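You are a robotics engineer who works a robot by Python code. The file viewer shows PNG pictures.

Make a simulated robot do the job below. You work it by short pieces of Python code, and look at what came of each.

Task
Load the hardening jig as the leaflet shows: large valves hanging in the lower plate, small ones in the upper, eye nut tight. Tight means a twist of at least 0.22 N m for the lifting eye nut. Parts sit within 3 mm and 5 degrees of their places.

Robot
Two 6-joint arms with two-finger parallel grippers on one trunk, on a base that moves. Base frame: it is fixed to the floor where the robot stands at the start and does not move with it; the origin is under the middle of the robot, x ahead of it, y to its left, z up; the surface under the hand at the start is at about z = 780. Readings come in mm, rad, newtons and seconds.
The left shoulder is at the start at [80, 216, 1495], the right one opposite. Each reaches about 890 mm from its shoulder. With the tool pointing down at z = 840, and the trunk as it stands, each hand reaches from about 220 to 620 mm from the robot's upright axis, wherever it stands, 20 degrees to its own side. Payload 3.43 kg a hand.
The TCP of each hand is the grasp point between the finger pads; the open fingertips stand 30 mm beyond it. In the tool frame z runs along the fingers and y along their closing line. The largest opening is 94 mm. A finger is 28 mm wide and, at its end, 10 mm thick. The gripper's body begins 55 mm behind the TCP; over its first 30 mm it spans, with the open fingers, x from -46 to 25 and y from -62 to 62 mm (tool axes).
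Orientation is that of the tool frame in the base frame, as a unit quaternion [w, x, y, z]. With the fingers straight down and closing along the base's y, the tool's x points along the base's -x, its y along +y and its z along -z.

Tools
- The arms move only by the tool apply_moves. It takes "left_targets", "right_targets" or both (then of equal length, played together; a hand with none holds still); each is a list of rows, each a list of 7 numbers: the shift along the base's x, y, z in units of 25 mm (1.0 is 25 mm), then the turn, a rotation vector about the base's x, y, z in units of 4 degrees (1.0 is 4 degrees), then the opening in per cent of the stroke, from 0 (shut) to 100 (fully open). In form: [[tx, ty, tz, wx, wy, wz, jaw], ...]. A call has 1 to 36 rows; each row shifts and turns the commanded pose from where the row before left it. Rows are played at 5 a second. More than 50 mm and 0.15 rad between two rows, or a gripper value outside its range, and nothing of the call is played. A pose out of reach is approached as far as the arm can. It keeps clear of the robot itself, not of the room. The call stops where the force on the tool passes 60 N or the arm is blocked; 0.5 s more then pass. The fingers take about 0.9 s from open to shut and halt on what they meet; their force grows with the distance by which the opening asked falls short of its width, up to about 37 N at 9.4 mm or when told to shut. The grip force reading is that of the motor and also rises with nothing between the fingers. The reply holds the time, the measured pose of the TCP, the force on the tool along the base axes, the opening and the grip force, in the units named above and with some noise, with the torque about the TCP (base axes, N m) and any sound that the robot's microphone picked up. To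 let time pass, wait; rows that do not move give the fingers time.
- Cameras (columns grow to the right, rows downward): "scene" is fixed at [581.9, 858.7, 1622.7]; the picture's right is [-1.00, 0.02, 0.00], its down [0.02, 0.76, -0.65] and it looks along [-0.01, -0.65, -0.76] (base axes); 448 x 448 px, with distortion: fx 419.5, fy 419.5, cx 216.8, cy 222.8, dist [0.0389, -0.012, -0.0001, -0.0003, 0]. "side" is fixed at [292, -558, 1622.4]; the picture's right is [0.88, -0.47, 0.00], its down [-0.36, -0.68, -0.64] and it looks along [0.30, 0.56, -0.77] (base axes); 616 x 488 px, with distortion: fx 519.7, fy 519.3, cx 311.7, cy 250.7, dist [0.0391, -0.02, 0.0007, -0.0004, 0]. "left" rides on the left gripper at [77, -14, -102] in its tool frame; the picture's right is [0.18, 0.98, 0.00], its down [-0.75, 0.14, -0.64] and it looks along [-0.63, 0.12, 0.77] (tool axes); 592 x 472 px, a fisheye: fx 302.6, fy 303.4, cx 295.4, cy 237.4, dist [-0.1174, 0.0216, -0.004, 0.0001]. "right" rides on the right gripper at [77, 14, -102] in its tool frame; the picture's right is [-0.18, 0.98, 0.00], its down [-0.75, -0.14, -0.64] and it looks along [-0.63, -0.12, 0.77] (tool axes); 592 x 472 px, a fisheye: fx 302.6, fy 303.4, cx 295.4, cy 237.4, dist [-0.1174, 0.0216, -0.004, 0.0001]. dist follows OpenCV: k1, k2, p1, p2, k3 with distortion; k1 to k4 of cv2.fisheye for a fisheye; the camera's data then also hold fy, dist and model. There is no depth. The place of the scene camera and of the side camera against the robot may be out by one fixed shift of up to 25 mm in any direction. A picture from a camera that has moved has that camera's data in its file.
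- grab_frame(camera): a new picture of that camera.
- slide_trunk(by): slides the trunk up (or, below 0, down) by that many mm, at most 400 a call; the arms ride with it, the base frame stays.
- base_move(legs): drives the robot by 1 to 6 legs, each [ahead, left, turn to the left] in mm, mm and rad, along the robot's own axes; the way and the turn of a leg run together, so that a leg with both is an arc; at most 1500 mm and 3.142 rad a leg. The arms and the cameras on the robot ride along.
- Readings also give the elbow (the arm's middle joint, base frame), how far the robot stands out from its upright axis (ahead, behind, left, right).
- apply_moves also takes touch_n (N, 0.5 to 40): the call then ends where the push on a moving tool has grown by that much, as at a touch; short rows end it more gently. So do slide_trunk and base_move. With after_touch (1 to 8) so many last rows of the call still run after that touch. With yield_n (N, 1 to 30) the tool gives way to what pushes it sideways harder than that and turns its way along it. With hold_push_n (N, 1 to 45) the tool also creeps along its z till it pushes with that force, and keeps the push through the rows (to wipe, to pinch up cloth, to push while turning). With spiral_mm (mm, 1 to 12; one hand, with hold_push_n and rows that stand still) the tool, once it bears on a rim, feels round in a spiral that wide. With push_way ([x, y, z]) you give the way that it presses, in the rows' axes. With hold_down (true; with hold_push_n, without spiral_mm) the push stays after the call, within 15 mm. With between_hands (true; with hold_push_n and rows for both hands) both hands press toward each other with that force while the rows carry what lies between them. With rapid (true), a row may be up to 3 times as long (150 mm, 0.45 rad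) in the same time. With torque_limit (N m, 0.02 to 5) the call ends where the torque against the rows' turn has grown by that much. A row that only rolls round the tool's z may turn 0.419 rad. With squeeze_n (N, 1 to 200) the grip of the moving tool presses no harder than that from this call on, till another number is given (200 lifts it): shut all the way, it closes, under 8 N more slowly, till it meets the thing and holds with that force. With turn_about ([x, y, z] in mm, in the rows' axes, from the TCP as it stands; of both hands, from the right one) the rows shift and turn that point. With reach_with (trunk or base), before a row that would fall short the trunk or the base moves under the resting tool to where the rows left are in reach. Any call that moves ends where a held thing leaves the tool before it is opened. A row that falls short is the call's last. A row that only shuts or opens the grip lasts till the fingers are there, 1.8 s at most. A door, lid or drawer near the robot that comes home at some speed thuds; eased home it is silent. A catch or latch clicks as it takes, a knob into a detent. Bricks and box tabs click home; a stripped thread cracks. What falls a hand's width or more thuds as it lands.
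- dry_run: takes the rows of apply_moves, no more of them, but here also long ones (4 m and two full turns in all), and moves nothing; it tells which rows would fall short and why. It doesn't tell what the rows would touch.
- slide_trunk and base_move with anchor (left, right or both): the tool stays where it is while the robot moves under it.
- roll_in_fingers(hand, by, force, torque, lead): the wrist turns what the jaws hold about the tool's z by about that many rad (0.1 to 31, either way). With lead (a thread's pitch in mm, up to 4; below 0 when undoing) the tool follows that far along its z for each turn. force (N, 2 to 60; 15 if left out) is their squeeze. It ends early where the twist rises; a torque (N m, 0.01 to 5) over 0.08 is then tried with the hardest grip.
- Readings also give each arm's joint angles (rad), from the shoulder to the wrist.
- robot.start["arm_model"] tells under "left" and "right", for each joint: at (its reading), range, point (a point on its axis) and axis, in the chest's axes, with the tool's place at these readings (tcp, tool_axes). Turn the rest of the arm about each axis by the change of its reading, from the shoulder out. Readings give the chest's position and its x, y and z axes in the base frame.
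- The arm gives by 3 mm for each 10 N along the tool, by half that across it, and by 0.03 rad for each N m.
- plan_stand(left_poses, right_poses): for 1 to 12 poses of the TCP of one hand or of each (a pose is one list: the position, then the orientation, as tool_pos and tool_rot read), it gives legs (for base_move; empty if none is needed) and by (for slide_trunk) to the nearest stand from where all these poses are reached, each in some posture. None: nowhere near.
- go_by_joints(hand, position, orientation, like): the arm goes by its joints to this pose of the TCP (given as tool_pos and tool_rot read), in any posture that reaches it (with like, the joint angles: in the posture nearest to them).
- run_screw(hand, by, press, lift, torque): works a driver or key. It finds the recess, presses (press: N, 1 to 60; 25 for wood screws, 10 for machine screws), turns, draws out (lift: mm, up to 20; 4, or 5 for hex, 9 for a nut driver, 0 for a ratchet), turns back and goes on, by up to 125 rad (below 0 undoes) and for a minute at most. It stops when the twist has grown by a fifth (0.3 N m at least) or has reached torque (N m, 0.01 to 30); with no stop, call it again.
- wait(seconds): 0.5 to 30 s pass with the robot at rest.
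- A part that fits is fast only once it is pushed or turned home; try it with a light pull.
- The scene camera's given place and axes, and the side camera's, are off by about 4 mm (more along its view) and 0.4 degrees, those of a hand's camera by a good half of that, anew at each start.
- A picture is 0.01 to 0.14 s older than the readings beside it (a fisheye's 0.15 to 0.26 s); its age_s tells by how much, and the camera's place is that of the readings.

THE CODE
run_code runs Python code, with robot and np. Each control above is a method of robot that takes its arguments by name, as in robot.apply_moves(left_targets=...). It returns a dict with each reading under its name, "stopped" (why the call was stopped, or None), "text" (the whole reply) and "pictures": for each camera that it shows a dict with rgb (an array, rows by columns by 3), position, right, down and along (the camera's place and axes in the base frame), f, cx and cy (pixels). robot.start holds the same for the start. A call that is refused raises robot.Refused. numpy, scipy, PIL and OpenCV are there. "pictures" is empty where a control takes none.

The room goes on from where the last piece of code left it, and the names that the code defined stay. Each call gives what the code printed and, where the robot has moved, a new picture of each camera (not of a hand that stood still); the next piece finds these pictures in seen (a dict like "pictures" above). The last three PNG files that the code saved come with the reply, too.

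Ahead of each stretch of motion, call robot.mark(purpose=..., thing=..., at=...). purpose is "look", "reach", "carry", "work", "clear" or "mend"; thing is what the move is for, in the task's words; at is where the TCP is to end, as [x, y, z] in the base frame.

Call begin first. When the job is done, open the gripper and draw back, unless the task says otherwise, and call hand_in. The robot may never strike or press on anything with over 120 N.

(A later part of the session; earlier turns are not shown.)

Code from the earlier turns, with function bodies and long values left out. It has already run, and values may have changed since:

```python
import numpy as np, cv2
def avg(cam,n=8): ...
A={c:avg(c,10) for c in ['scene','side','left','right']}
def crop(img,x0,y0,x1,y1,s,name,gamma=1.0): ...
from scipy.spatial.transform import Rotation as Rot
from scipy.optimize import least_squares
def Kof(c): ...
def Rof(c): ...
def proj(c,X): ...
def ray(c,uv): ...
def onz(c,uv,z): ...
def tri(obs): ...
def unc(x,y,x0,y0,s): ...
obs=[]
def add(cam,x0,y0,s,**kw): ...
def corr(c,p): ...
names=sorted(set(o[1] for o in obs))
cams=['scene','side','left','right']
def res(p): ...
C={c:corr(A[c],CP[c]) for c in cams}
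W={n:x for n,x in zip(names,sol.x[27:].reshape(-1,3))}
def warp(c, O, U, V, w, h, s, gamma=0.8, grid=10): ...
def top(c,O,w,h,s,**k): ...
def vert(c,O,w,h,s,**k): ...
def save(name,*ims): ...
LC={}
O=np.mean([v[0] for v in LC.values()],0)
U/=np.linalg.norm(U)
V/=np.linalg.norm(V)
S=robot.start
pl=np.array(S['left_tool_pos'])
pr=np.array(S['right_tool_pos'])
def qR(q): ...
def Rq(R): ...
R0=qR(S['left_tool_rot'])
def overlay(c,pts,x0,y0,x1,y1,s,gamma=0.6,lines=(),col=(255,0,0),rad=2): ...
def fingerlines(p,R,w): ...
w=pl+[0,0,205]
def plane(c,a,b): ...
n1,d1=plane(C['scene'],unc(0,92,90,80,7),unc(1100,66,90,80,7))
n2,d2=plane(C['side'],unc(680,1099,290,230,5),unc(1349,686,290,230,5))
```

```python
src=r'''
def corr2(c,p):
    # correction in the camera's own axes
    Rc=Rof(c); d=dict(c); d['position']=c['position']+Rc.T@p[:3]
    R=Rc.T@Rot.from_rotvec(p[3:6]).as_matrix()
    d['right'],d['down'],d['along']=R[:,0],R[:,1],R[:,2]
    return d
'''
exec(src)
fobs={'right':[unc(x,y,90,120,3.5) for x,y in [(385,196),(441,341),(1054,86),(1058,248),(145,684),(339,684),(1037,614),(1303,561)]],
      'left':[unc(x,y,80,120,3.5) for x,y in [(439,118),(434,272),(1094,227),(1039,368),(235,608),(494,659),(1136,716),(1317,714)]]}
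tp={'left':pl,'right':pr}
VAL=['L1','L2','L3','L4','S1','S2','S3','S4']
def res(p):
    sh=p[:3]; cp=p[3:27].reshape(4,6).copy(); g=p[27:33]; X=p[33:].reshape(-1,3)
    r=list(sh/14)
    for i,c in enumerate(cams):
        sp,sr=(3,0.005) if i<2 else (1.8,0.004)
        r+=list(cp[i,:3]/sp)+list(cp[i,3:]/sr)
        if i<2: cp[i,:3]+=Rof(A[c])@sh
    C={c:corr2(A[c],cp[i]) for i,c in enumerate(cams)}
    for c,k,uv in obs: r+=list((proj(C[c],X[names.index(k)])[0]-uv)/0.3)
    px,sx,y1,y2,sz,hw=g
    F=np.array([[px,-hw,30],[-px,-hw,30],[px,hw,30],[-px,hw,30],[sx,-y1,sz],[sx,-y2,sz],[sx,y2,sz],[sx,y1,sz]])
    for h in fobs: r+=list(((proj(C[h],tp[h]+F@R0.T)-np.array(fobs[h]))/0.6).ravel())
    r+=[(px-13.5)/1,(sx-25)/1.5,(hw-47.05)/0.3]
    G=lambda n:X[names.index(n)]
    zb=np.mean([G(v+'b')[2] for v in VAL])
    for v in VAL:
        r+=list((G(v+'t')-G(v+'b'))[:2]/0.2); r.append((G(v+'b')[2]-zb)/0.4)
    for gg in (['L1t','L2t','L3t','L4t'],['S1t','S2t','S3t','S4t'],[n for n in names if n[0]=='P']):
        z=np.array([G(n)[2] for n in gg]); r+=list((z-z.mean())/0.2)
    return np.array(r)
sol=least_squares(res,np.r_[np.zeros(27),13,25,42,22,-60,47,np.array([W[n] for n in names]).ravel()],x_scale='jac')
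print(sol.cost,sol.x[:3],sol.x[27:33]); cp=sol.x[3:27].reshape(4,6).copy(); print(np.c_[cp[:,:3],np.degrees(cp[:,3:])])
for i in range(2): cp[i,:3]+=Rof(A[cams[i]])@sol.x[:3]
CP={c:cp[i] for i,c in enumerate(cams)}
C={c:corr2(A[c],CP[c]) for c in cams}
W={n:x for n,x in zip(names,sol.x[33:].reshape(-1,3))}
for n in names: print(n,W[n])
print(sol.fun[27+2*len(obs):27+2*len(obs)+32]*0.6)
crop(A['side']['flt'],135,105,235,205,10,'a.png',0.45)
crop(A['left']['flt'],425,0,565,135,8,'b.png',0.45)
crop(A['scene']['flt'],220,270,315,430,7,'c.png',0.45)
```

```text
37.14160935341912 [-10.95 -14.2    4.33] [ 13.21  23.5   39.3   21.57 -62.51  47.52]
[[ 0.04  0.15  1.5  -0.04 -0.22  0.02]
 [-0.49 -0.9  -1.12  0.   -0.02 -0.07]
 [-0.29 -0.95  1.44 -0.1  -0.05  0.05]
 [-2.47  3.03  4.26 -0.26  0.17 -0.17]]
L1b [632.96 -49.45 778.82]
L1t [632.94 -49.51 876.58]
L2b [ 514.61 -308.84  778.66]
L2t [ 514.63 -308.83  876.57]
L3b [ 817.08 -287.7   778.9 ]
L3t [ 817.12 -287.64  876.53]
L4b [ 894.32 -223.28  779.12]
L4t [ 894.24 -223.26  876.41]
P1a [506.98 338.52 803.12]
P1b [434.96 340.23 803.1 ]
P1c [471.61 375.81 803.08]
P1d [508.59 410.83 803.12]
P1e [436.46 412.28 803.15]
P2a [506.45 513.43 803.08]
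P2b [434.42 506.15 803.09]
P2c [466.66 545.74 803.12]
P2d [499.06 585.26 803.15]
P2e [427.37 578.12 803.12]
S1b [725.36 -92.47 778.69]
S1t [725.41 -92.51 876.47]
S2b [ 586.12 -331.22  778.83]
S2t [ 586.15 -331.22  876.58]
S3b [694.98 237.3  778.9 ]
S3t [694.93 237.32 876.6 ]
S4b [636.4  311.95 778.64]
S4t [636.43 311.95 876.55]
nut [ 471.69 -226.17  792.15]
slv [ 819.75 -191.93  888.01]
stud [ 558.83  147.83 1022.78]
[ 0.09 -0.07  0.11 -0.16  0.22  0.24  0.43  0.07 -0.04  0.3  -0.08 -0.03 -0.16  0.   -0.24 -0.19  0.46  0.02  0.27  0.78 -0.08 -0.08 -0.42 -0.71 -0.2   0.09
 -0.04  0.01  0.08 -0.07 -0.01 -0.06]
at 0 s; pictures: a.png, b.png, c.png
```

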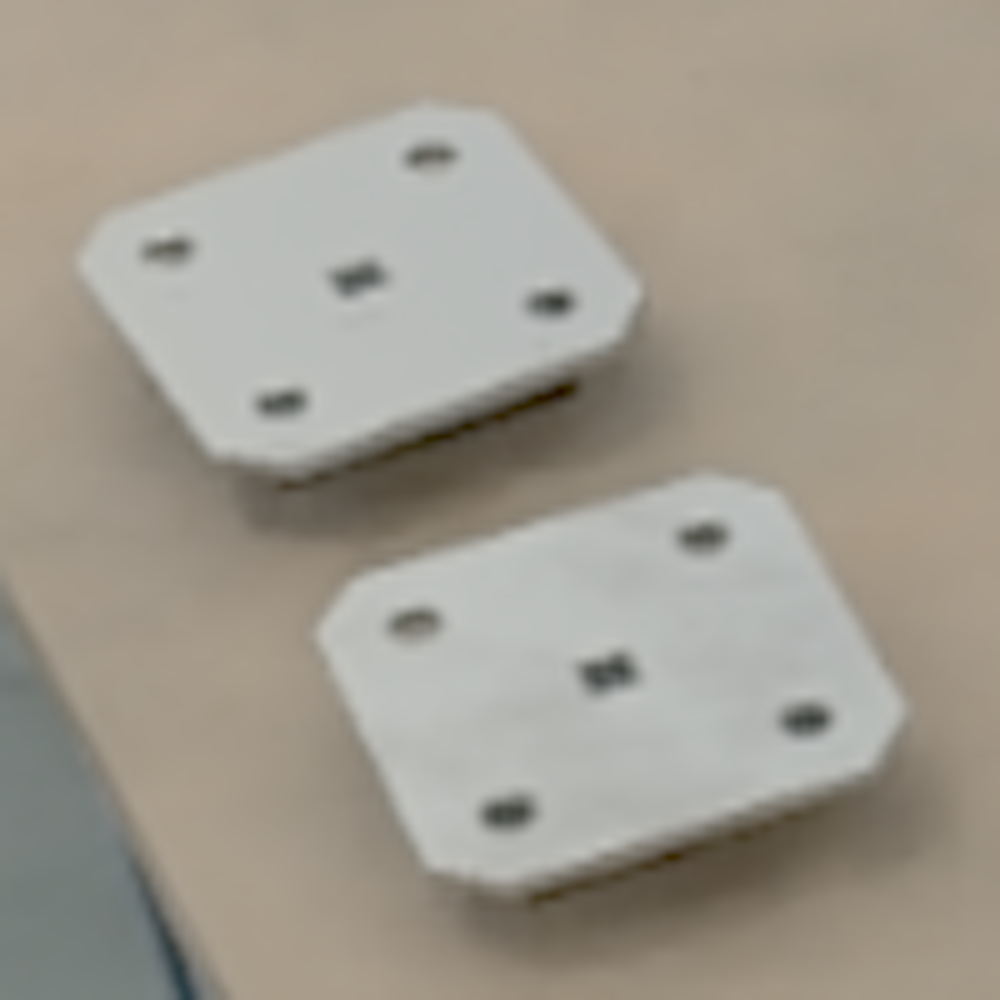

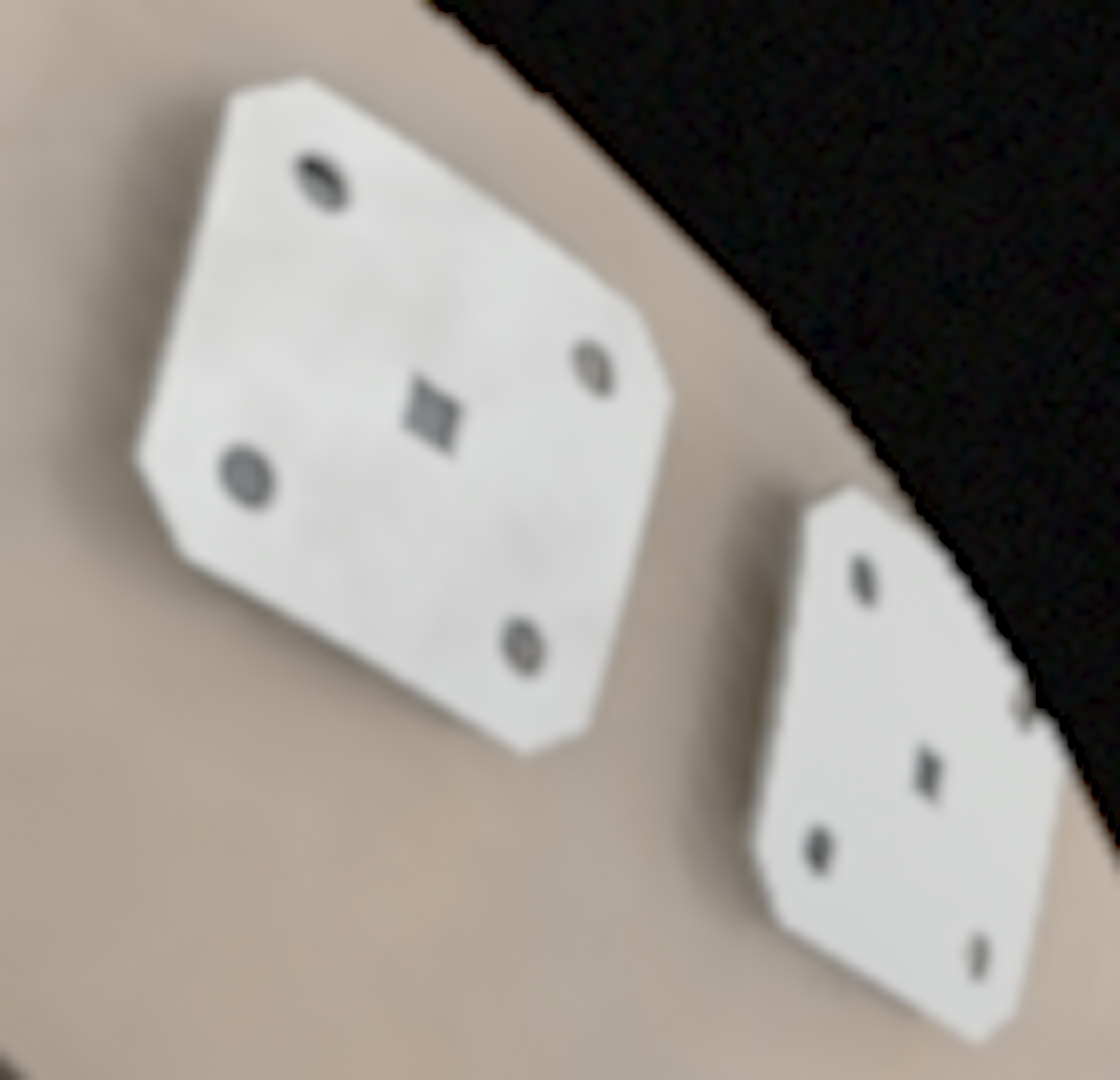

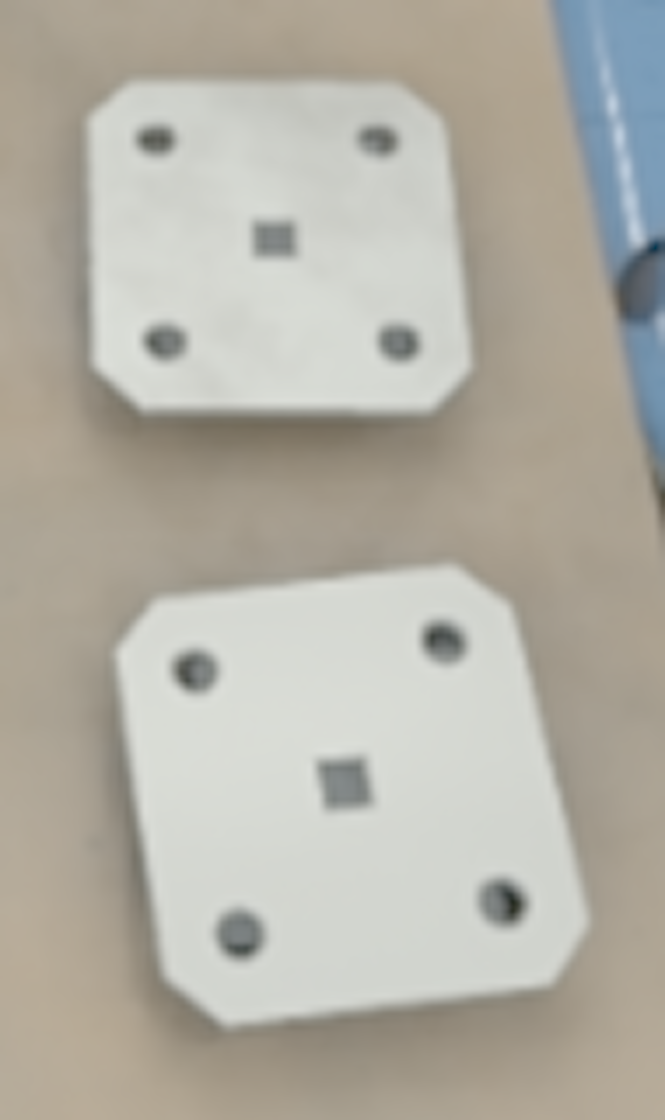

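```python
from scipy.interpolate import PchipInterpolator
D=np.radians
def Rz(a): return Rot.from_rotvec([0,0,a]).as_matrix()
def Ry(a): return Rot.from_rotvec([0,a,0]).as_matrix()
RD=np.diag([-1.,1,-1])
def ori(head,pitch,roll):
    # head: deg about z; pitch: deg below level; roll about tool z: 0 = camera below (or toward robot), +-180 = camera above
    return Rz(D(head))@Ry(-D(90-pitch))@RD@Rz(D(roll))
def unori(R,ref=None):
    z=R[:,2]; pitch=np.degrees(np.arcsin(-z[2])); head=np.degrees(np.arctan2(z[1],z[0]))
    if ref is not None: head+=360*np.round((ref[0]-head)/360)
    M=ori(head,pitch,0).T@R; roll=np.degrees(np.arctan2(M[1,0],M[0,0]))
    if ref is not None: roll+=360*np.round((ref[2]-roll)/360)
    return np.array([head,pitch,roll])
LIM=np.array(S['arm_model']['left']['range'])
def shoulder(h,Zs): return np.array([80.1,215.7 if h=='left' else -215.5,Zs])
def ik(h,p,R,Zs,qprev=None):
    s=1 if h=='left' else -1
    w=np.array(p)-205*R[:,2]; d=w-shoulder(h,Zs); hd=np.arctan2(d[1],d[0]); r=np.hypot(d[0],d[1]); L=np.hypot(r,d[2])
    a,b=364.3,319.8; ok=L<a+b; L=min(L,a+b-1e-6)
    line=np.arctan2(r,-d[2]); up=line-np.arccos((a*a+L*L-b*b)/(2*a*L)); fo=line+np.arccos((b*b+L*L-a*a)/(2*b*L))
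    q2=up-0.102; phi=fo+0.1155
    M=(Rz(hd)@Ry(-phi)).T@R@RD
    e=Rot.from_matrix(M).as_euler('ZYZ')
    sols=[]
    for (u,v,t) in [(e[0],e[1],e[2]),(e[0]+np.pi,-e[1],e[2]+np.pi)]:
        q=np.array([s*hd,q2,0,phi-q2,s*u,-v,s*t])
        ref=np.zeros(7) if qprev is None else qprev
        for i in (4,6): q[i]+=2*np.pi*np.round((ref[i]-q[i])/(2*np.pi))
        if not ok: q[3]=-1
        sols.append(q)
    if qprev is None: return sols
    return min(sols,key=lambda q:np.abs(q-qprev)[4:].sum())
def armpts(h,q,Zs):
    s=1 if h=='left' else -1; hd=s*q[0]; u=np.array([np.cos(hd),np.sin(hd),0]); dv=lambda a:u*np.sin(a)+np.array([0,0,-np.cos(a)])
    sh=shoulder(h,Zs); el=sh+364.3*dv(q[1]+0.102); w=el+319.8*dv(q[1]+q[3]-0.1155)
    P=[w-t*dv(q[1]+q[3]) for t in np.arange(0,231,15)]; r=[39]*len(P)
    for t in np.linspace(0,1,5): P.append(P[15]*(1-t)+el*t); r.append(42+8*t)
    for t in np.linspace(0,1,8): P.append(sh*(1-t)+el*t); r.append(52)
    return np.array(P),np.array(r)
def boxpts(x,y,z,st=8):
    g=[np.linspace(a,b,max(2,int(np.ceil(abs(b-a)/st))+1)) for a,b in (x,y,z)]
    G=np.stack(np.meshgrid(*g,indexing='ij'),-1); m=np.ones(G.shape[:3],bool); m[1:-1,1:-1,1:-1]=False
    return G[m]
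def grippts(h,w):
    cy=-14 if h=='left' else 14
    d={'finger':np.vstack([boxpts((-14,14),(sg*w/2,sg*(w/2+t)),z,5) for sg in (1,-1) for t,z in ((10,(0,30)),(15,(-45,1)),(18,(-58,-45)))]),
       'body':np.vstack([boxpts((-25,25),(-47,47),(-110,-55)),boxpts((-46,-25),(-25,25),(-115,-68)),[[36*np.cos(a),36*np.sin(a),z] for a in np.arange(0,6.28,0.3) for z in range(-180,-109,10)]]),
       'cam':np.vstack([boxpts((62,106),(cy-17,cy+17),(-136,-100)),boxpts((62,90),(cy-17,cy+17),(-100,-88)),boxpts((30,62),(-15,15),(-135,-108))])}
    return d
def sd_box(c,hs,R):
    c=np.array(c,float); hs=np.array(hs,float)
    def f(P):
        q=np.abs((P-c)@R)-hs; return np.linalg.norm(np.maximum(q,0),axis=1)+np.minimum(q.max(1),0)
    return f
def sd_cyl(xy,r,z0,z1):
    def f(P):
        q=np.c_[np.hypot(P[:,0]-xy[0],P[:,1]-xy[1])-r,np.abs(P[:,2]-(z0+z1)/2)-(z1-z0)/2]
        return np.linalg.norm(np.maximum(q,0),axis=1)+np.minimum(q.max(1),0)
    return f
def un(*fs): return lambda P:np.min([f(P) for f in fs],0)
ZT=777.
POST=W['stud'][:2].copy(); TY=D(1.7)
ENV={'table':sd_box([666,190,ZT-20],[300,580,20],Rz(TY)),'table2':sd_box([680,-1010,833],[330,600,14],Rz(TY)),'wall':sd_box([1065,190,1000],[100,2000,1000],Rz(TY)),
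     'base':sd_box([*POST,ZT+6],[85,85,6],Rz(TY)),'post':un(sd_cyl(POST,12,ZT,890),sd_cyl(POST,8.5,ZT,1024)),
     'leaflet':sd_box([827,167,910],[5,212,153],Rz(D(2))@Ry(D(30.4))),
     'slv':sd_cyl(W['slv'],12,ZT,889),'nut':sd_cyl(W['nut'],23,ZT,830),
     'P1':sd_box([*W['P1c'][:2],790],[58,58,13],Rz(D(-1.3))),'P2':sd_box([*W['P2c'][:2],790],[58,58,13],Rz(D(5.7)))}
for v in VAL: ENV[v]=un(sd_cyl(W[v+'b'],4,ZT,877),sd_cyl(W[v+'b'],19 if v[0]=='L' else 14,ZT,785))
def clear(h,p,R,q,Zs,w=40,held=None,skip=(),env=None):
    env=env or ENV
    parts={k:(p+v@R.T,0) for k,v in grippts(h,w).items()}; parts['arm']=armpts(h,q,Zs)
    if held is not None: parts['held']=(p+held@R.T,0)
    out=[]
    for k,(Pp,r) in parts.items():
        for n,f in env.items():
            if n in skip or (k,n) in skip: continue
            out.append((round(float((f(Pp)-r).min()),1),k,n))
    return sorted(out)
def margin(q): 
    m=np.minimum(q-LIM[:,0],LIM[:,1]-q); m[2]=9; return m.min()
for h in ('left','right'): print(ik(h,np.array(S[h+'_tool_pos']),R0,1495,np.array(S[h+'_joint angles'])),S[h+'_joint angles'])
AL=14
def pickpose(v,head,hgt=30,zo=18,al=None):
    R=ori(head,al or AL,180); return np.array([*W[v+'b'][:2],ZT+hgt])-zo*R[:,2],R
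def show(h,p,R,Zs,**k):
    sols=ik(h,p,R,Zs); print('  ',[np.round(q,2).tolist() for q in sols],clear(h,p,R,sols[0],Zs,**k)[:4])
for Zs in (1200,):
  for v,h,hs,sk in [('L1','left',(-20,0),()),('L2','right',(-20,0,20),()),('L3','right',(-20,-10,20,30),('L2',)),('S1','right',(20,45,70),('L1','L2','slv','S2')),('S2','right',(-20,0,15),('L2',)),('S4','left',(-40,-20,0),()),('S3','left',(-70,-55,-40),('S4',))]:
    for hd in hs:
        print(v,hd,Zs,end=''); show(h,*pickpose(v,hd),Zs,skip=(v,)+sk+(('body','table'),('finger','table')))
for Zs in (1080,1120):
    for hd in (22,26,30,35): print('L4',hd,Zs,end=''); show('right',*pickpose('L4',hd),Zs,w=30,skip=('L4','L3','L2',('body','table'),('finger','table')))
```

```text
[-0.15  0.62  0.    1.28 -0.   -1.9   0.15] [-0.147, 0.621, 0.0, 1.279, 0.0, -1.901, 0.148]
[ 0.33  0.35  0.    1.62 -0.   -1.98 -0.33] [0.333, 0.354, 0.0, 1.625, 0.0, -1.979, -0.333]
L1 -20 1200   [[-0.5, 0.12, 0.0, 1.62, -0.35, -0.44, -2.78], [-0.5, 0.12, 0.0, 1.62, 2.79, 0.44, 0.36]] [(32.2, 'arm', 'table'), (33.5, 'body', 'base'), (54.0, 'arm', 'base'), (55.5, 'finger', 'base')]
L1 0 1200   [[-0.67, 0.2, 0.0, 1.51, -1.05, -0.77, -2.06], [-0.67, 0.2, 0.0, 1.51, 2.1, 0.77, 1.08]] [(35.5, 'arm', 'table'), (66.1, 'body', 'base'), (70.4, 'finger', 'S1'), (77.0, 'finger', 'base')]
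L2 -20 1200   [[0.08, -0.34, 0.0, 2.08, -0.58, -0.48, -2.55], [0.08, -0.34, 0.0, 2.08, 2.56, 0.48, 0.59]] [(-6.7, 'body', 'nut'), (2.0, 'finger', 'nut'), (54.4, 'finger', 'S2'), (57.0, 'cam', 'nut')]
L2 0 1200   [[0.4, -0.33, 0.0, 2.07, 0.78, -0.57, 2.34], [0.4, -0.33, 0.0, 2.07, -2.36, 0.57, -0.8]] [(21.4, 'body', 'nut'), (24.5, 'finger', 'nut'), (49.2, 'finger', 'S2'), (60.7, 'body', 'table2')]
L2 20 1200   [[0.63, -0.19, 0.0, 1.95, 1.17, -1.06, 1.94], [0.63, -0.19, 0.0, 1.95, -1.97, 1.06, -1.2]] [(6.0, 'arm', 'table2'), (11.5, 'body', 'table2'), (34.4, 'finger', 'nut'), (39.8, 'finger', 'S2')]
L3 -20 1200   [[-0.0, 0.54, 0.0, 1.0, -1.0, -0.41, -2.09], [-0.0, 0.54, 0.0, 1.0, 2.14, 0.41, 1.05]] [(-4.3, 'arm', 'nut'), (43.9, 'body', 'slv'), (43.9, 'finger', 'slv'), (44.9, 'arm', 'table')]
L3 -10 1200   [[0.07, 0.5, 0.0, 1.06, -0.42, -0.26, -2.7], [0.07, 0.5, 0.0, 1.06, 2.72, 0.26, 0.44]] [(-6.9, 'arm', 'nut'), (39.1, 'arm', 'S2'), (44.0, 'arm', 'table'), (47.8, 'finger', 'slv')]
L3 20 1200   [[0.27, 0.62, 0.0, 0.86, 1.28, -0.63, 1.76], [0.27, 0.62, 0.0, 0.86, -1.87, 0.63, -1.38]] [(-20.4, 'arm', 'S2'), (12.9, 'arm', 'table2'), (23.7, 'body', 'table2'), (32.0, 'body', 'S2')]
L3 30 1200   [[0.32, 0.75, 0.0, 0.62, 1.42, -0.82, 1.52], [0.32, 0.75, 0.0, 0.62, -1.72, 0.82, -1.62]] [(-18.3, 'arm', 'table2'), (-2.6, 'body', 'table2'), (4.9, 'arm', 'S2'), (45.1, 'arm', 'table')]
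S1 20 1200   [[-0.11, 0.25, 0.0, 1.45, 0.57, -0.44, 2.56], [-0.11, 0.25, 0.0, 1.45, -2.57, 0.44, -0.58]] [(-0.3, 'arm', 'nut'), (26.2, 'arm', 'table'), (34.3, 'finger', 'leaflet'), (63.8, 'body', 'nut')]
S1 45 1200   [[0.06, 0.4, 0.0, 1.23, 1.21, -0.89, 1.85], [0.06, 0.4, 0.0, 1.23, -1.94, 0.89, -1.29]] [(-14.8, 'arm', 'nut'), (34.0, 'arm', 'table'), (44.5, 'finger', 'leaflet'), (71.6, 'body', 'nut')]
S1 70 1200   [[0.14, 0.74, 0.0, 0.64, 1.36, -1.32, 1.43], [0.14, 0.74, 0.0, 0.64, -1.78, 1.32, -1.71]] [(29.4, 'arm', 'nut'), (43.5, 'finger', 'leaflet'), (44.9, 'arm', 'table'), (76.6, 'arm', 'table2')]
S2 -20 1200   [[0.14, -0.14, 0.0, 1.9, -0.45, -0.49, -2.68], [0.14, -0.14, 0.0, 1.9, 2.69, 0.49, 0.46]] [(-4.8, 'body', 'nut'), (38.6, 'arm', 'nut'), (42.8, 'arm', 'table'), (46.6, 'cam', 'nut')]
S2 0 1200   [[0.38, -0.12, 0.0, 1.89, 0.72, -0.58, 2.41], [0.38, -0.12, 0.0, 1.89, -2.42, 0.58, -0.73]] [(35.1, 'body', 'nut'), (36.3, 'body', 'table2'), (45.0, 'finger', 'table2'), (45.7, 'arm', 'table')]
S2 15 1200   [[0.52, -0.04, 0.0, 1.8, 1.08, -0.89, 2.04], [0.52, -0.04, 0.0, 1.8, -2.06, 0.89, -1.1]] [(-4.6, 'arm', 'table2'), (2.5, 'body', 'table2'), (26.9, 'finger', 'table2'), (43.0, 'cam', 'table2')]
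S4 -40 1200   [[0.54, 0.28, 0.0, 1.4, 1.28, -1.28, 1.77], [0.54, 0.28, 0.0, 1.4, -1.86, 1.28, -1.38]] [(-10.4, 'body', 'P1'), (11.2, 'arm', 'P1'), (25.8, 'finger', 'P1'), (29.6, 'arm', 'P2')]
S4 -20 1200   [[0.45, 0.1, 0.0, 1.64, 1.1, -0.89, 2.01], [0.45, 0.1, 0.0, 1.64, -2.04, 0.89, -1.13]] [(-12.2, 'body', 'P1'), (14.3, 'arm', 'P1'), (27.5, 'finger', 'P1'), (30.0, 'arm', 'table')]
S4 0 1200   [[0.28, -0.01, 0.0, 1.77, 0.57, -0.51, 2.56], [0.28, -0.01, 0.0, 1.77, -2.57, 0.51, -0.58]] [(-12.2, 'body', 'P1'), (17.6, 'arm', 'P1'), (31.5, 'finger', 'P1'), (32.2, 'arm', 'table')]
S3 -70 1200   [[0.39, 0.81, 0.0, 0.51, 1.32, -1.55, 1.31], [0.39, 0.81, 0.0, 0.51, -1.82, 1.55, -1.83]] [(18.6, 'finger', 'base'), (19.4, 'finger', 'leaflet'), (33.2, 'body', 'leaflet'), (41.3, 'arm', 'P1')]
S3 -55 1200   [[0.38, 0.52, 0.0, 1.03, 1.32, -1.35, 1.61], [0.38, 0.52, 0.0, 1.03, -1.82, 1.35, -1.54]] [(14.8, 'finger', 'base'), (19.9, 'arm', 'P1'), (20.6, 'finger', 'leaflet'), (40.5, 'body', 'base')]
S3 -40 1200   [[0.34, 0.34, 0.0, 1.31, 1.25, -1.08, 1.8], [0.34, 0.34, 0.0, 1.31, -1.9, 1.08, -1.34]] [(8.9, 'arm', 'P1'), (13.1, 'finger', 'base'), (19.3, 'body', 'P1'), (20.0, 'body', 'base')]
L4 22 1080   [[0.14, 0.87, 0.0, 0.78, 1.01, -0.61, 2.08], [0.14, 0.87, 0.0, 0.78, -2.13, 0.61, -1.06]] [(-15.0, 'arm', 'nut'), (-0.9, 'arm', 'S2'), (0.4, 'body', 'slv'), (12.0, 'finger', 'slv')]
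L4 26 1080   [[0.16, 0.91, 0.0, 0.69, 1.13, -0.67, 1.94], [0.16, 0.91, 0.0, 0.69, -2.01, 0.67, -1.2]] [(-11.1, 'arm', 'S2'), (-1.6, 'arm', 'nut'), (6.0, 'body', 'slv'), (16.2, 'finger', 'slv')]
L4 30 1080   [[0.18, 0.98, 0.0, 0.56, 1.24, -0.73, 1.8], [0.18, 0.98, 0.0, 0.56, -1.9, 0.73, -1.34]] [(-21.2, 'arm', 'S2'), (11.6, 'body', 'slv'), (15.5, 'arm', 'nut'), (20.7, 'finger', 'slv')]
L4 35 1080   [[0.2, 1.14, 0.0, -1.0, 1.43, -0.79, 1.52], [0.2, 1.14, 0.0, -1.0, -1.71, 0.79, -1.63]] [(-53.2, 'arm', 'table'), (18.5, 'body', 'slv'), (23.6, 'arm', 'nut'), (26.4, 'finger', 'slv')]
L4 22 1120   [[0.14, 0.9, 0.0, 0.6, 1.23, -0.55, 1.83], [0.14, 0.9, 0.0, 0.6, -1.92, 0.55, -1.31]] [(-0.9, 'arm', 'S2'), (0.4, 'body', 'slv'), (11.8, 'arm', 'nut'), (12.0, 'finger', 'slv')]
L4 26 1120   [[0.16, 0.97, 0.0, 0.45, 1.36, -0.61, 1.65], [0.16, 0.97, 0.0, 0.45, -1.78, 0.61, -1.49]] [(-10.9, 'arm', 'S2'), (6.0, 'body', 'slv'), (16.2, 'finger', 'slv'), (31.0, 'arm', 'nut')]
L4 30 1120   [[0.18, 1.08, 0.0, -1.0, 1.51, -0.68, 1.44], [0.18, 1.08, 0.0, -1.0, -1.63, 0.68, -1.7]] [(-53.7, 'arm', 'table'), (11.6, 'body', 'slv'), (20.7, 'finger', 'slv'), (30.3, 'arm', 'nut')]
L4 35 1120   [[0.2, 1.09, 0.0, -1.0, 1.49, -0.79, 1.44], [0.2, 1.09, 0.0, -1.0, -1.66, 0.79, -1.7]] [(-54.7, 'arm', 'table'), (18.5, 'body', 'slv'), (26.4, 'finger', 'slv'), (33.0, 'arm', 'nut')]
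at 0 s; pictures: none, as the robot has not moved
```

```python
sk=(('body','table'),('finger','table'))
for Zs in (1200,1220,1240):
    best=[]
    for hd in range(-20,40,5):
        for al in range(25,60,3):
            p,R=pickpose('L4',hd,hgt=90,zo=20,al=al); q=ik('right',p,R,Zs)[0]
            if q[3]>0.45: best.append((clear('right',p,R,q,Zs,w=30,skip=('L4','L3','L2'))[0],hd,al,round(q[3],2)))
    print(Zs,'L4',sorted(best)[::-1][:4])
    best=[]
    for hd in range(-35,10,3):
        p,R=pickpose('L3',hd); q=ik('right',p,R,Zs)[0]
        best.append((clear('right',p,R,q,Zs,w=30,skip=('L3','L2','L1')+sk)[0],hd,round(q[3],2)))
    print(Zs,'L3',sorted(best)[::-1][:4])
    for z in (800,1040,895):
        p=np.array([412,376,z]) if z==800 else np.array([499,148,z])
        for roll in (90,-90):
            print('plate',z,roll,ori(0,0,roll)[:,0],end=''); show('left',p,ori(0,0,roll),Zs,w=16,skip=('P1',))
save('a.png',*[vert(C[c],[*W['nut'][:2],810],80,90,5) for c in ['scene','side']],top(C['right'],[*W['nut'][:2],807],80,90,5))
save('b.png',*[vert(C[c],[*W[v+'b'][:2],820],50,140,5) for c,v in [('scene','L2'),('side','L3'),('left','L3'),('left','L1'),('side','S3'),('scene','S4')]])
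```

```text
1200 L4 [((10.9, 'body', 'slv'), 10, 43, np.float64(0.5)), ((10.9, 'body', 'slv'), 5, 43, np.float64(0.55)), ((10.9, 'body', 'slv'), 0, 43, np.float64(0.56)), ((10.2, 'body', 'slv'), 25, 25, np.float64(0.45))]
1200 L3 [((17.8, 'arm', 'nut'), -35, np.float64(0.79)), ((10.8, 'arm', 'nut'), -32, np.float64(0.85)), ((4.8, 'arm', 'nut'), -29, np.float64(0.9)), ((0.7, 'arm', 'nut'), -26, np.float64(0.94))]
plate 800 90 [-0.  1. -0.]   [[0.9, -0.41, 0.0, 1.93, 1.61, -0.9, 3.08], [0.9, -0.41, 0.0, 1.93, -1.53, 0.9, -0.07]] [(-3.0, 'finger', 'table'), (2.6, 'body', 'table'), (33.7, 'cam', 'table'), (92.2, 'cam', 'P2')]
plate 800 -90 [-0. -1. -0.]   [[0.9, -0.41, 0.0, 1.93, 1.61, -0.9, -0.07], [0.9, -0.41, 0.0, 1.93, -1.53, 0.9, 3.08]] [(-3.0, 'finger', 'table'), (2.6, 'body', 'table'), (43.1, 'cam', 'table'), (92.3, 'finger', 'P2')]
plate 1040 90 [-0.  1. -0.]   [[-0.31, -0.16, 0.0, 2.54, -0.41, -0.85, -1.29], [-0.31, -0.16, 0.0, 2.54, 2.73, 0.85, 1.85]] [(21.3, 'finger', 'post'), (106.4, 'body', 'post'), (151.9, 'cam', 'post'), (191.8, 'arm', 'table')]
plate 1040 -90 [-0. -1. -0.]   [[-0.31, -0.16, 0.0, 2.54, -0.41, -0.85, 1.85], [-0.31, -0.16, 0.0, 2.54, 2.73, 0.85, -1.29]] [(21.3, 'finger', 'post'), (106.4, 'body', 'post'), (152.3, 'cam', 'post'), (191.8, 'arm', 'table')]
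plate 895 90 [-0.  1. -0.]   [[-0.31, -0.36, 0.0, 2.19, -0.88, -0.4, -0.73], [-0.31, -0.36, 0.0, 2.19, 2.26, 0.4, 2.41]] [(17.8, 'finger', 'post'), (65.8, 'body', 'base'), (71.0, 'body', 'table'), (82.3, 'finger', 'base')]
plate 895 -90 [-0. -1. -0.]   [[-0.31, -0.36, 0.0, 2.19, -0.88, -0.4, 2.41], [-0.31, -0.36, 0.0, 2.19, 2.26, 0.4, -0.73]] [(17.8, 'finger', 'post'), (65.8, 'body', 'base'), (71.0, 'body', 'table'), (82.3, 'finger', 'base')]
1220 L4 [((7.1, 'body', 'slv'), 10, 40, np.float64(0.48)), ((7.1, 'body', 'slv'), 5, 40, np.float64(0.53)), ((7.1, 'body', 'slv'), 0, 40, np.float64(0.55)), ((5.8, 'body', 'slv'), -5, 40, np.float64(0.54))]
1220 L3 [((23.1, 'body', 'slv'), -35, np.float64(0.67)), ((22.7, 'arm', 'nut'), -32, np.float64(0.74)), ((16.2, 'arm', 'nut'), -29, np.float64(0.8)), ((11.0, 'arm', 'nut'), -26, np.float64(0.84))]
plate 800 90 [-0.  1. -0.]   [[0.9, -0.4, 0.0, 1.86, 1.66, -0.91, 3.0], [0.9, -0.4, 0.0, 1.86, -1.48, 0.91, -0.14]] [(-3.0, 'finger', 'table'), (2.6, 'body', 'table'), (33.7, 'cam', 'table'), (92.2, 'cam', 'P2')]
plate 800 -90 [-0. -1. -0.]   [[0.9, -0.4, 0.0, 1.86, 1.66, -0.91, -0.14], [0.9, -0.4, 0.0, 1.86, -1.48, 0.91, 3.0]] [(-3.0, 'finger', 'table'), (2.6, 'body', 'table'), (43.1, 'cam', 'table'), (92.3, 'finger', 'P2')]
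plate 1040 90 [-0.  1. -0.]   [[-0.31, -0.21, 0.0, 2.5, -0.45, -0.77, -1.24], [-0.31, -0.21, 0.0, 2.5, 2.69, 0.77, 1.9]] [(21.3, 'finger', 'post'), (106.4, 'body', 'post'), (151.9, 'cam', 'post'), (203.2, 'arm', 'table')]
plate 1040 -90 [-0. -1. -0.]   [[-0.31, -0.21, 0.0, 2.5, -0.45, -0.77, 1.9], [-0.31, -0.21, 0.0, 2.5, 2.69, 0.77, -1.24]] [(21.3, 'finger', 'post'), (106.4, 'body', 'post'), (152.3, 'cam', 'post'), (203.2, 'arm', 'table')]
plate 895 90 [-0.  1. -0.]   [[-0.31, -0.36, 0.0, 2.13, -1.01, -0.36, -0.59], [-0.31, -0.36, 0.0, 2.13, 2.13, 0.36, 2.55]] [(17.8, 'finger', 'post'), (65.8, 'body', 'base'), (71.0, 'body', 'table'), (82.3, 'finger', 'base')]
plate 895 -90 [-0. -1. -0.]   [[-0.31, -0.36, 0.0, 2.13, -1.01, -0.36, 2.55], [-0.31, -0.36, 0.0, 2.13, 2.13, 0.36, -0.59]] [(17.8, 'finger', 'post'), (65.8, 'body', 'base'), (71.0, 'body', 'table'), (82.3, 'finger', 'base')]
1240 L4 [((3.2, 'body', 'slv'), 5, 37, np.float64(0.47)), ((3.2, 'body', 'slv'), 0, 37, np.float64(0.49)), ((3.2, 'body', 'slv'), -5, 37, np.float64(0.48)), ((-0.8, 'body', 'slv'), 10, 34, np.float64(0.48))]
1240 L3 [((28.5, 'arm', 'nut'), -29, np.float64(0.67)), ((27.2, 'body', 'slv'), -32, np.float64(0.59)), ((23.1, 'body', 'slv'), -35, np.float64(0.49)), ((22.3, 'arm', 'nut'), -26, np.float64(0.73))]
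plate 800 90 [-0.  1. -0.]   [[0.9, -0.39, 0.0, 1.79, 1.7, -0.91, 2.92], [0.9, -0.39, 0.0, 1.79, -1.44, 0.91, -0.22]] [(-3.0, 'finger', 'table'), (2.6, 'body', 'table'), (33.7, 'cam', 'table'), (92.2, 'cam', 'P2')]
plate 800 -90 [-0. -1. -0.]   [[0.9, -0.39, 0.0, 1.79, 1.7, -0.91, -0.22], [0.9, -0.39, 0.0, 1.79, -1.44, 0.91, 2.92]] [(-3.0, 'finger', 'table'), (2.6, 'body', 'table'), (43.1, 'cam', 'table'), (92.3, 'finger', 'P2')]
plate 1040 90 [-0.  1. -0.]   [[-0.31, -0.25, 0.0, 2.46, -0.49, -0.7, -1.19], [-0.31, -0.25, 0.0, 2.46, 2.66, 0.7, 1.95]] [(21.3, 'finger', 'post'), (106.4, 'body', 'post'), (151.9, 'cam', 'post'), (206.1, 'body', 'base')]
plate 1040 -90 [-0. -1. -0.]   [[-0.31, -0.25, 0.0, 2.46, -0.49, -0.7, 1.95], [-0.31, -0.25, 0.0, 2.46, 2.66, 0.7, -1.19]] [(21.3, 'finger', 'post'), (106.4, 'body', 'post'), (152.3, 'cam', 'post'), (206.1, 'body', 'base')]
plate 895 90 [-0.  1. -0.]   [[-0.31, -0.37, 0.0, 2.07, -1.17, -0.33, -0.43], [-0.31, -0.37, 0.0, 2.07, 1.98, 0.33, 2.72]] [(17.8, 'finger', 'post'), (65.8, 'body', 'base'), (71.0, 'body', 'table'), (82.3, 'finger', 'base')]
plate 895 -90 [-0. -1. -0.]   [[-0.31, -0.37, 0.0, 2.07, -1.17, -0.33, 2.72], [-0.31, -0.37, 0.0, 2.07, 1.98, 0.33, -0.43]] [(17.8, 'finger', 'post'), (65.8, 'body', 'base'), (71.0, 'body', 'table'), (82.3, 'finger', 'base')]
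at 0 s; pictures: a.png, b.png
```

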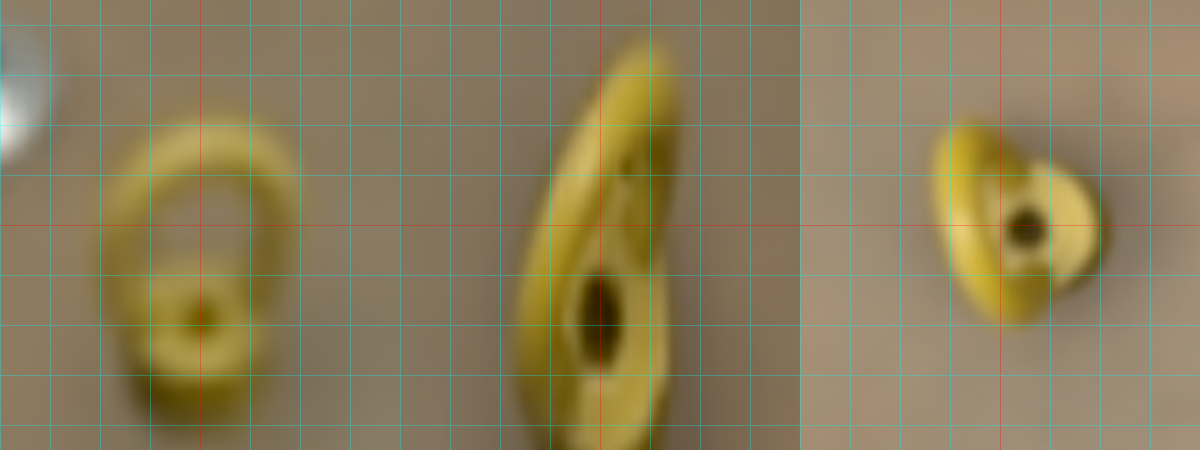

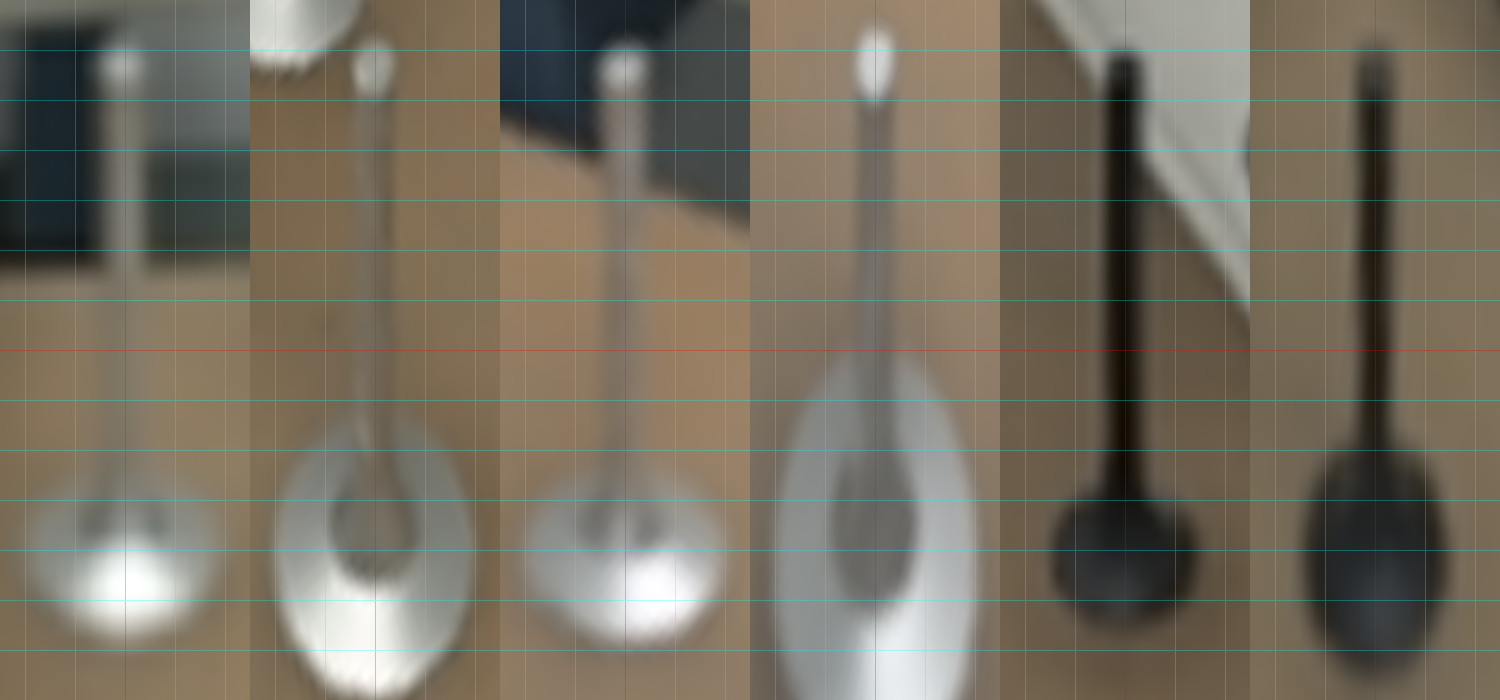

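```python
ST={k:v for k,v in S.items() if k not in('pictures','arm_model')}
JAW={'left':100.,'right':100.}
LOG=[]
def upd(r,quiet=False,hs=('left','right')):
    for k,v in r.items():
        if k!='pictures': ST[k]=v
    LOG.append(dict(ST))
    if not quiet:
        print('t',ST['clock'],'stopped:',r['stopped'],'chest',ST['chest position'],'base',ST['robot x, y, heading'])
        for h in hs:
            p,R=pose(h); print(' ',h,p,unori(R),'F',ST[h+'_force'],'T',ST[h+'_torque'],'w',ST[h+'_grip_width'],ST[h+'_finger_force'],'q',np.array(ST[h+'_joint angles']))
    return r
def pose(h): return np.array(ST[h+'_tool_pos'],float),qR(ST[h+'_tool_rot'])
def ZS(): return ST['chest position'][2]+0.2
def pct(mm): return min(100.,mm/94.*100)
def plan(h,wps,ref,start=None,v=42,wv=0.14,smooth=2.5,jaw0=None):
    # wps: (pos, (head,pitch,roll), jaw% [, speed mm/row]); ref: the angles the hand has now, for unwrapping
    p0,R_=start or pose(h)
    e0=np.array(ref,float) if abs(ref[1])>89 else unori(R_,ref)
    K=[np.r_[p0,e0,JAW[h] if jaw0 is None else jaw0]]; T=[0]
    for w in wps:
        k=np.r_[w[0],w[1],w[2]].astype(float); a=K[-1]
        ee=np.linspace(a[3:6],k[3:6],9); ang=8*max(Rot.from_matrix(ori(*ee[i+1])@ori(*ee[i]).T).magnitude() for i in range(8))
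        T.append(T[-1]+max(np.linalg.norm(k[:3]-a[:3])/(w[3] if len(w)>3 else v),ang/wv,0.3)); K.append(k)
    K=np.array(K); n=int(np.ceil(T[-1]+smooth)); out=[]
    for i in range(1,n+1):
        t=i*(T[-1]+smooth)/n-np.linspace(0,smooth,15)
        k=np.array([np.interp(t,T,K[:,j]).mean() for j in range(7)])
        out.append((k[:3],ori(*k[3:6]),float(np.clip(k[6],0,100))))
    return out
def rows(h,poses,start=None):
    p,R=start or pose(h); out=[]
    for p1,R1,j in poses:
        out.append([*map(float,(p1-p)/25),*map(float,np.degrees(Rot.from_matrix(R1@R.T).as_rotvec())/4),float(j)]); p,R=p1,R1
    return out
def check(h,poses,held=None,skip=(),Zs=None,q0=None,start=None,n=5,dz=0):
    q=np.array(ST[h+'_joint angles']) if q0 is None else q0; Zs=Zs or ZS(); worst={}; Q=[q]
    pp,RR=start or pose(h)
    for i,(p,R,j) in enumerate(poses):
        dr=Rot.from_matrix(R@RR.T).as_rotvec()
        for f in (0.5,1):
            p_=pp+(p-pp)*f; R_=Rot.from_rotvec(dr*f).as_matrix()@RR; q=ik(h,p_,R_,Zs,q)
            for d,k,nm in clear(h,p_+[0,0,dz],R_,q,Zs+dz,w=max(j*0.94,6),held=held,skip=skip)[:12]:
                if (k,nm) not in worst or d<worst[(k,nm)][0]: worst[(k,nm)]=(d,k,nm,i)
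        Q.append(q); pp,RR=p,R
    Q=np.array(Q)
    print(h,'rows',len(poses),'margin %.2f'%min(margin(q) for q in Q[1:]),'min|q6| %.2f'%np.abs(Q[:,5]).min(),'max dq',np.abs(np.diff(Q,axis=0)).max(0),'end',Q[-1])
    print('   ',sorted(worst.values())[:n]); return Q[-1]
def both(left,right):
    a={}
    n=max(len(left or []),len(right or []))
    for h,ps in (('left',left),('right',right)):
        if ps: a[h+'_targets']=rows(h,ps+[ps[-1]]*(n-len(ps)))
    return a,n
def run(left=None,right=None,quiet=False,**kw):
    a,n=both(left,right)
    for i in range(0,n,36):
        r=robot.apply_moves(**{k:v[i:i+36] for k,v in a.items()},**kw)
        if r['stopped']: break
    for k,v in a.items(): JAW[k[:-8]]=v[-1][6]
    upd(r,quiet,[k[:-8] for k in a])
    for l in r['text'].split('\n'):
        if not any(l.startswith(s) for s in ('left_','right_','clock','trunk travel','robot x','stands out','chest')): print('  >',l)
    return r
def dry(left=None,right=None):
    a,n=both(left,right); print(robot.dry_run(**{k:v[:36] for k,v in a.items()})['text'])
DZ=265
PL=plan('left',[([355,378,835+DZ],(-1.3,0,-90),pct(16))],(0,90,0),v=25)
PR=plan('right',[([565,-90,1010+DZ],(30,12,180),pct(36))],(0,90,0))
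check('left',PL); check('right',PR); dry(PL,PR)
for h,Pp in (('left',PL),('right',PR)):
    p,R,j=Pp[-1]; show(h,p-[0,0,DZ],R,1230,w=j*.94)
```

```text
left rows 19 margin 0.11 min|q6| 0.83 max dq [0.15 0.1  0.   0.15 0.26 0.14 0.17] end [ 1.17 -0.48  0.    1.99  1.59 -1.2  -0.07]
    [(37.1, 'finger', 'post', 4), (111.0, 'body', 'post', 3), (141.0, 'cam', 'post', 3), (186.9, 'arm', 'post', 0), (190.2, 'finger', 'S3', 0)]
right rows 27 margin 0.03 min|q6| 1.02 max dq [0.02 0.02 0.   0.06 0.02 0.06 0.13] end [-0.08  0.04  0.    2.26  0.51 -1.02  2.76]
    [(149.1, 'finger', 'L2', 0), (156.6, 'finger', 'S2', 0), (179.1, 'finger', 'table2', 0), (207.6, 'finger', 'nut', 0), (234.2, 'body', 'L2', 0)]
left hand would fall short: row 13, 14, 15, 16, 17, 18, 19 (row 13: the arm would meet the robot's body; short by 21.0 mm and 0.122 rad; the last pose is in reach with the trunk moved by -600.0 mm; with reach_with the robot looks for a place from which the rows are in reach)
   [[1.17, -0.48, 0.0, 1.99, 1.59, -1.2, -0.07], [1.17, -0.48, 0.0, 1.99, -1.55, 1.2, 3.08]] [(31.9, 'finger', 'P1'), (35.2, 'finger', 'table'), (59.9, 'body', 'table'), (96.6, 'finger', 'P2')]
   [[-0.08, 0.04, 0.0, 2.26, 0.51, -1.02, 2.76], [-0.08, 0.04, 0.0, 2.26, -2.63, 1.02, -0.39]] [(124.2, 'finger', 'L1'), (156.9, 'arm', 'table'), (160.5, 'body', 'nut'), (164.7, 'finger', 'S1')]
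at 0 s; pictures: scene, side
```

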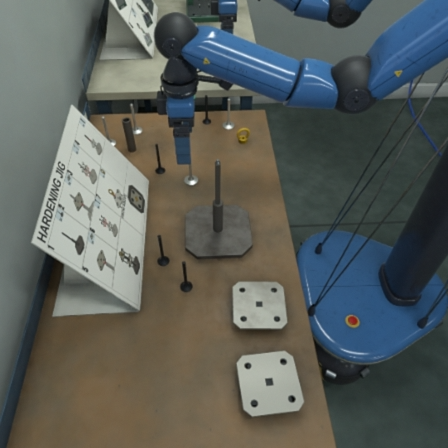

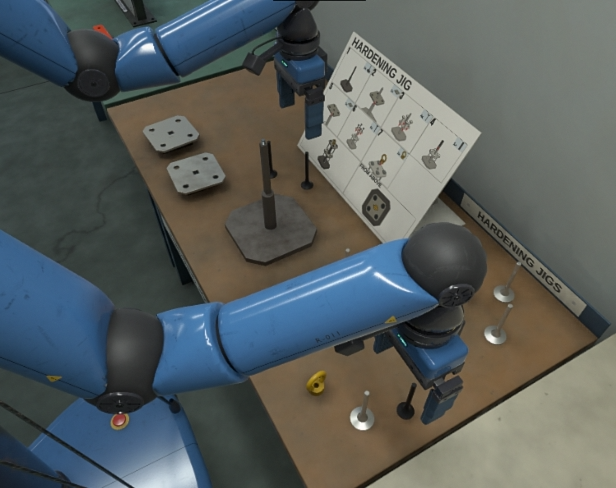

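```python
def probe(h,p,e,Zs,ref=(0,90,0)):
    p=np.array(p,float)+[0,0,ZS()-Zs]
    Pp=plan(h,[(p+[120,0,0],e,20),(p,e,20)],ref,v=45)
    a,n=both(Pp if h=='left' else None,Pp if h=='right' else None)
    t=robot.dry_run(**a)['text']
    return 'ok' if 'short' not in t or 'no row' in t.lower() else t[:150], t
print(probe('left',[500,376,800],(0,0,-90),1230))
for Zs in (1150,1230,1300,1380):
    for p in ([360,376,805],[380,376,805],[412,376,800],[440,376,800],[375,540,800],[499,148,1032],[499,148,893],[460,148,893]):
        print(Zs,p,probe('left',p,(0,0,-90),Zs)[0])
```

```text
('ok', 'every row is in reach')
1150 [360, 376, 805] left hand would fall short: row 17, 18, 19, 20, 21, 22 (row 17: the arm would meet the robot's body; short by 8.0 mm and 0.052 rad; the last pose is i
1150 [380, 376, 805] left hand would fall short: row 18, 19, 20, 21, 22 (row 18: the arm would meet the robot's body; short by 7.0 mm and 0.035 rad; the last pose is in re
1150 [412, 376, 800] left hand would fall short: row 19, 20, 21, 22 (row 19: the arm would meet the robot's body; short by 5.0 mm and 0.0 rad; the last pose is in reach wi
1150 [440, 376, 800] left hand would fall short: row 20, 21, 22 (row 20: the arm would meet the robot's body; short by 17.0 mm and 0.0 rad; the last pose is in reach with 
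1150 [375, 540, 800] ok
1150 [499, 148, 1032] left hand would fall short: row 21, 22 (row 21: joint 3 at its end (1 is at the shoulder); short by 10.0 mm and 0.0 rad; the last pose is in reach wit
1150 [499, 148, 893] ok
1150 [460, 148, 893] ok
1230 [360, 376, 805] left hand would fall short: row 17, 18, 19, 20, 21, 22 (row 17: the arm would meet the robot's body; short by 8.0 mm and 0.052 rad; the last pose is i
1230 [380, 376, 805] left hand would fall short: row 19, 20, 21, 22 (row 19: the arm would meet the robot's body; short by 33.0 mm and 0.035 rad; the last pose is in reach
1230 [412, 376, 800] left hand would fall short: row 20, 21, 22 (row 20: the arm would meet the robot's body; short by 36.0 mm and 0.0 rad; the last pose is in reach with 
1230 [440, 376, 800] left hand would fall short: row 20, 21, 22 (row 20: the arm would meet the robot's body; short by 10.0 mm and 0.0 rad; the last pose is in reach with 
1230 [375, 540, 800] ok
1230 [499, 148, 1032] ok
1230 [499, 148, 893] ok
1230 [460, 148, 893] ok
1300 [360, 376, 805] left hand would fall short: row 19, 20, 21, 22 (row 19: the arm would meet the robot's body; short by 34.0 mm and 0.035 rad; the last pose is in reach
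1300 [380, 376, 805] left hand would fall short: row 19, 20, 21, 22 (row 19: the arm would meet the robot's body; short by 10.0 mm and 0.017 rad; the last pose is in reach
1300 [412, 376, 800] left hand would fall short: row 20, 21, 22 (row 20: the arm would meet the robot's body; short by 11.0 mm and 0.0 rad; the last pose is in reach with 
1300 [440, 376, 800] left hand would fall short: row 21, 22 (row 21: the arm would meet the robot's body; short by 9.0 mm and 0.0 rad; the last pose is in reach with the t
1300 [375, 540, 800] ok
1300 [499, 148, 1032] ok
1300 [499, 148, 893] left hand would fall short: row 19, 21 (row 19: joint 6 at its end (1 is at the shoulder); short by 11.0 mm and 0.017 rad; another posture of the arm 
1300 [460, 148, 893] left hand would fall short: row 19, 21 (row 19: joint 6 at its end (1 is at the shoulder); short by 21.0 mm and 0.035 rad; another posture of the arm 
1380 [360, 376, 805] left hand would fall short: row 21, 22 (row 21: the arm would meet the robot's body; short by 25.0 mm and 0.0 rad; the last pose is in reach with the 
1380 [380, 376, 805] left hand would fall short: row 21, 22 (row 21: the arm would meet the robot's body; short by 6.0 mm and 0.0 rad; the last pose is in reach with the t
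1380 [412, 376, 800] ok
1380 [440, 376, 800] ok
1380 [375, 540, 800] ok
1380 [499, 148, 1032] ok
1380 [499, 148, 893] left hand would fall short: row 17, 18, 19 (row 17: joint 6 at its end (1 is at the shoulder); short by 4.0 mm and 0.087 rad; another posture of the a
1380 [460, 148, 893] left hand would fall short: row 17, 18, 19, 21 (row 17: joint 6 at its end (1 is at the shoulder); short by 5.0 mm and 0.07 rad; another posture of th
at 0 s; pictures: scene, side
```

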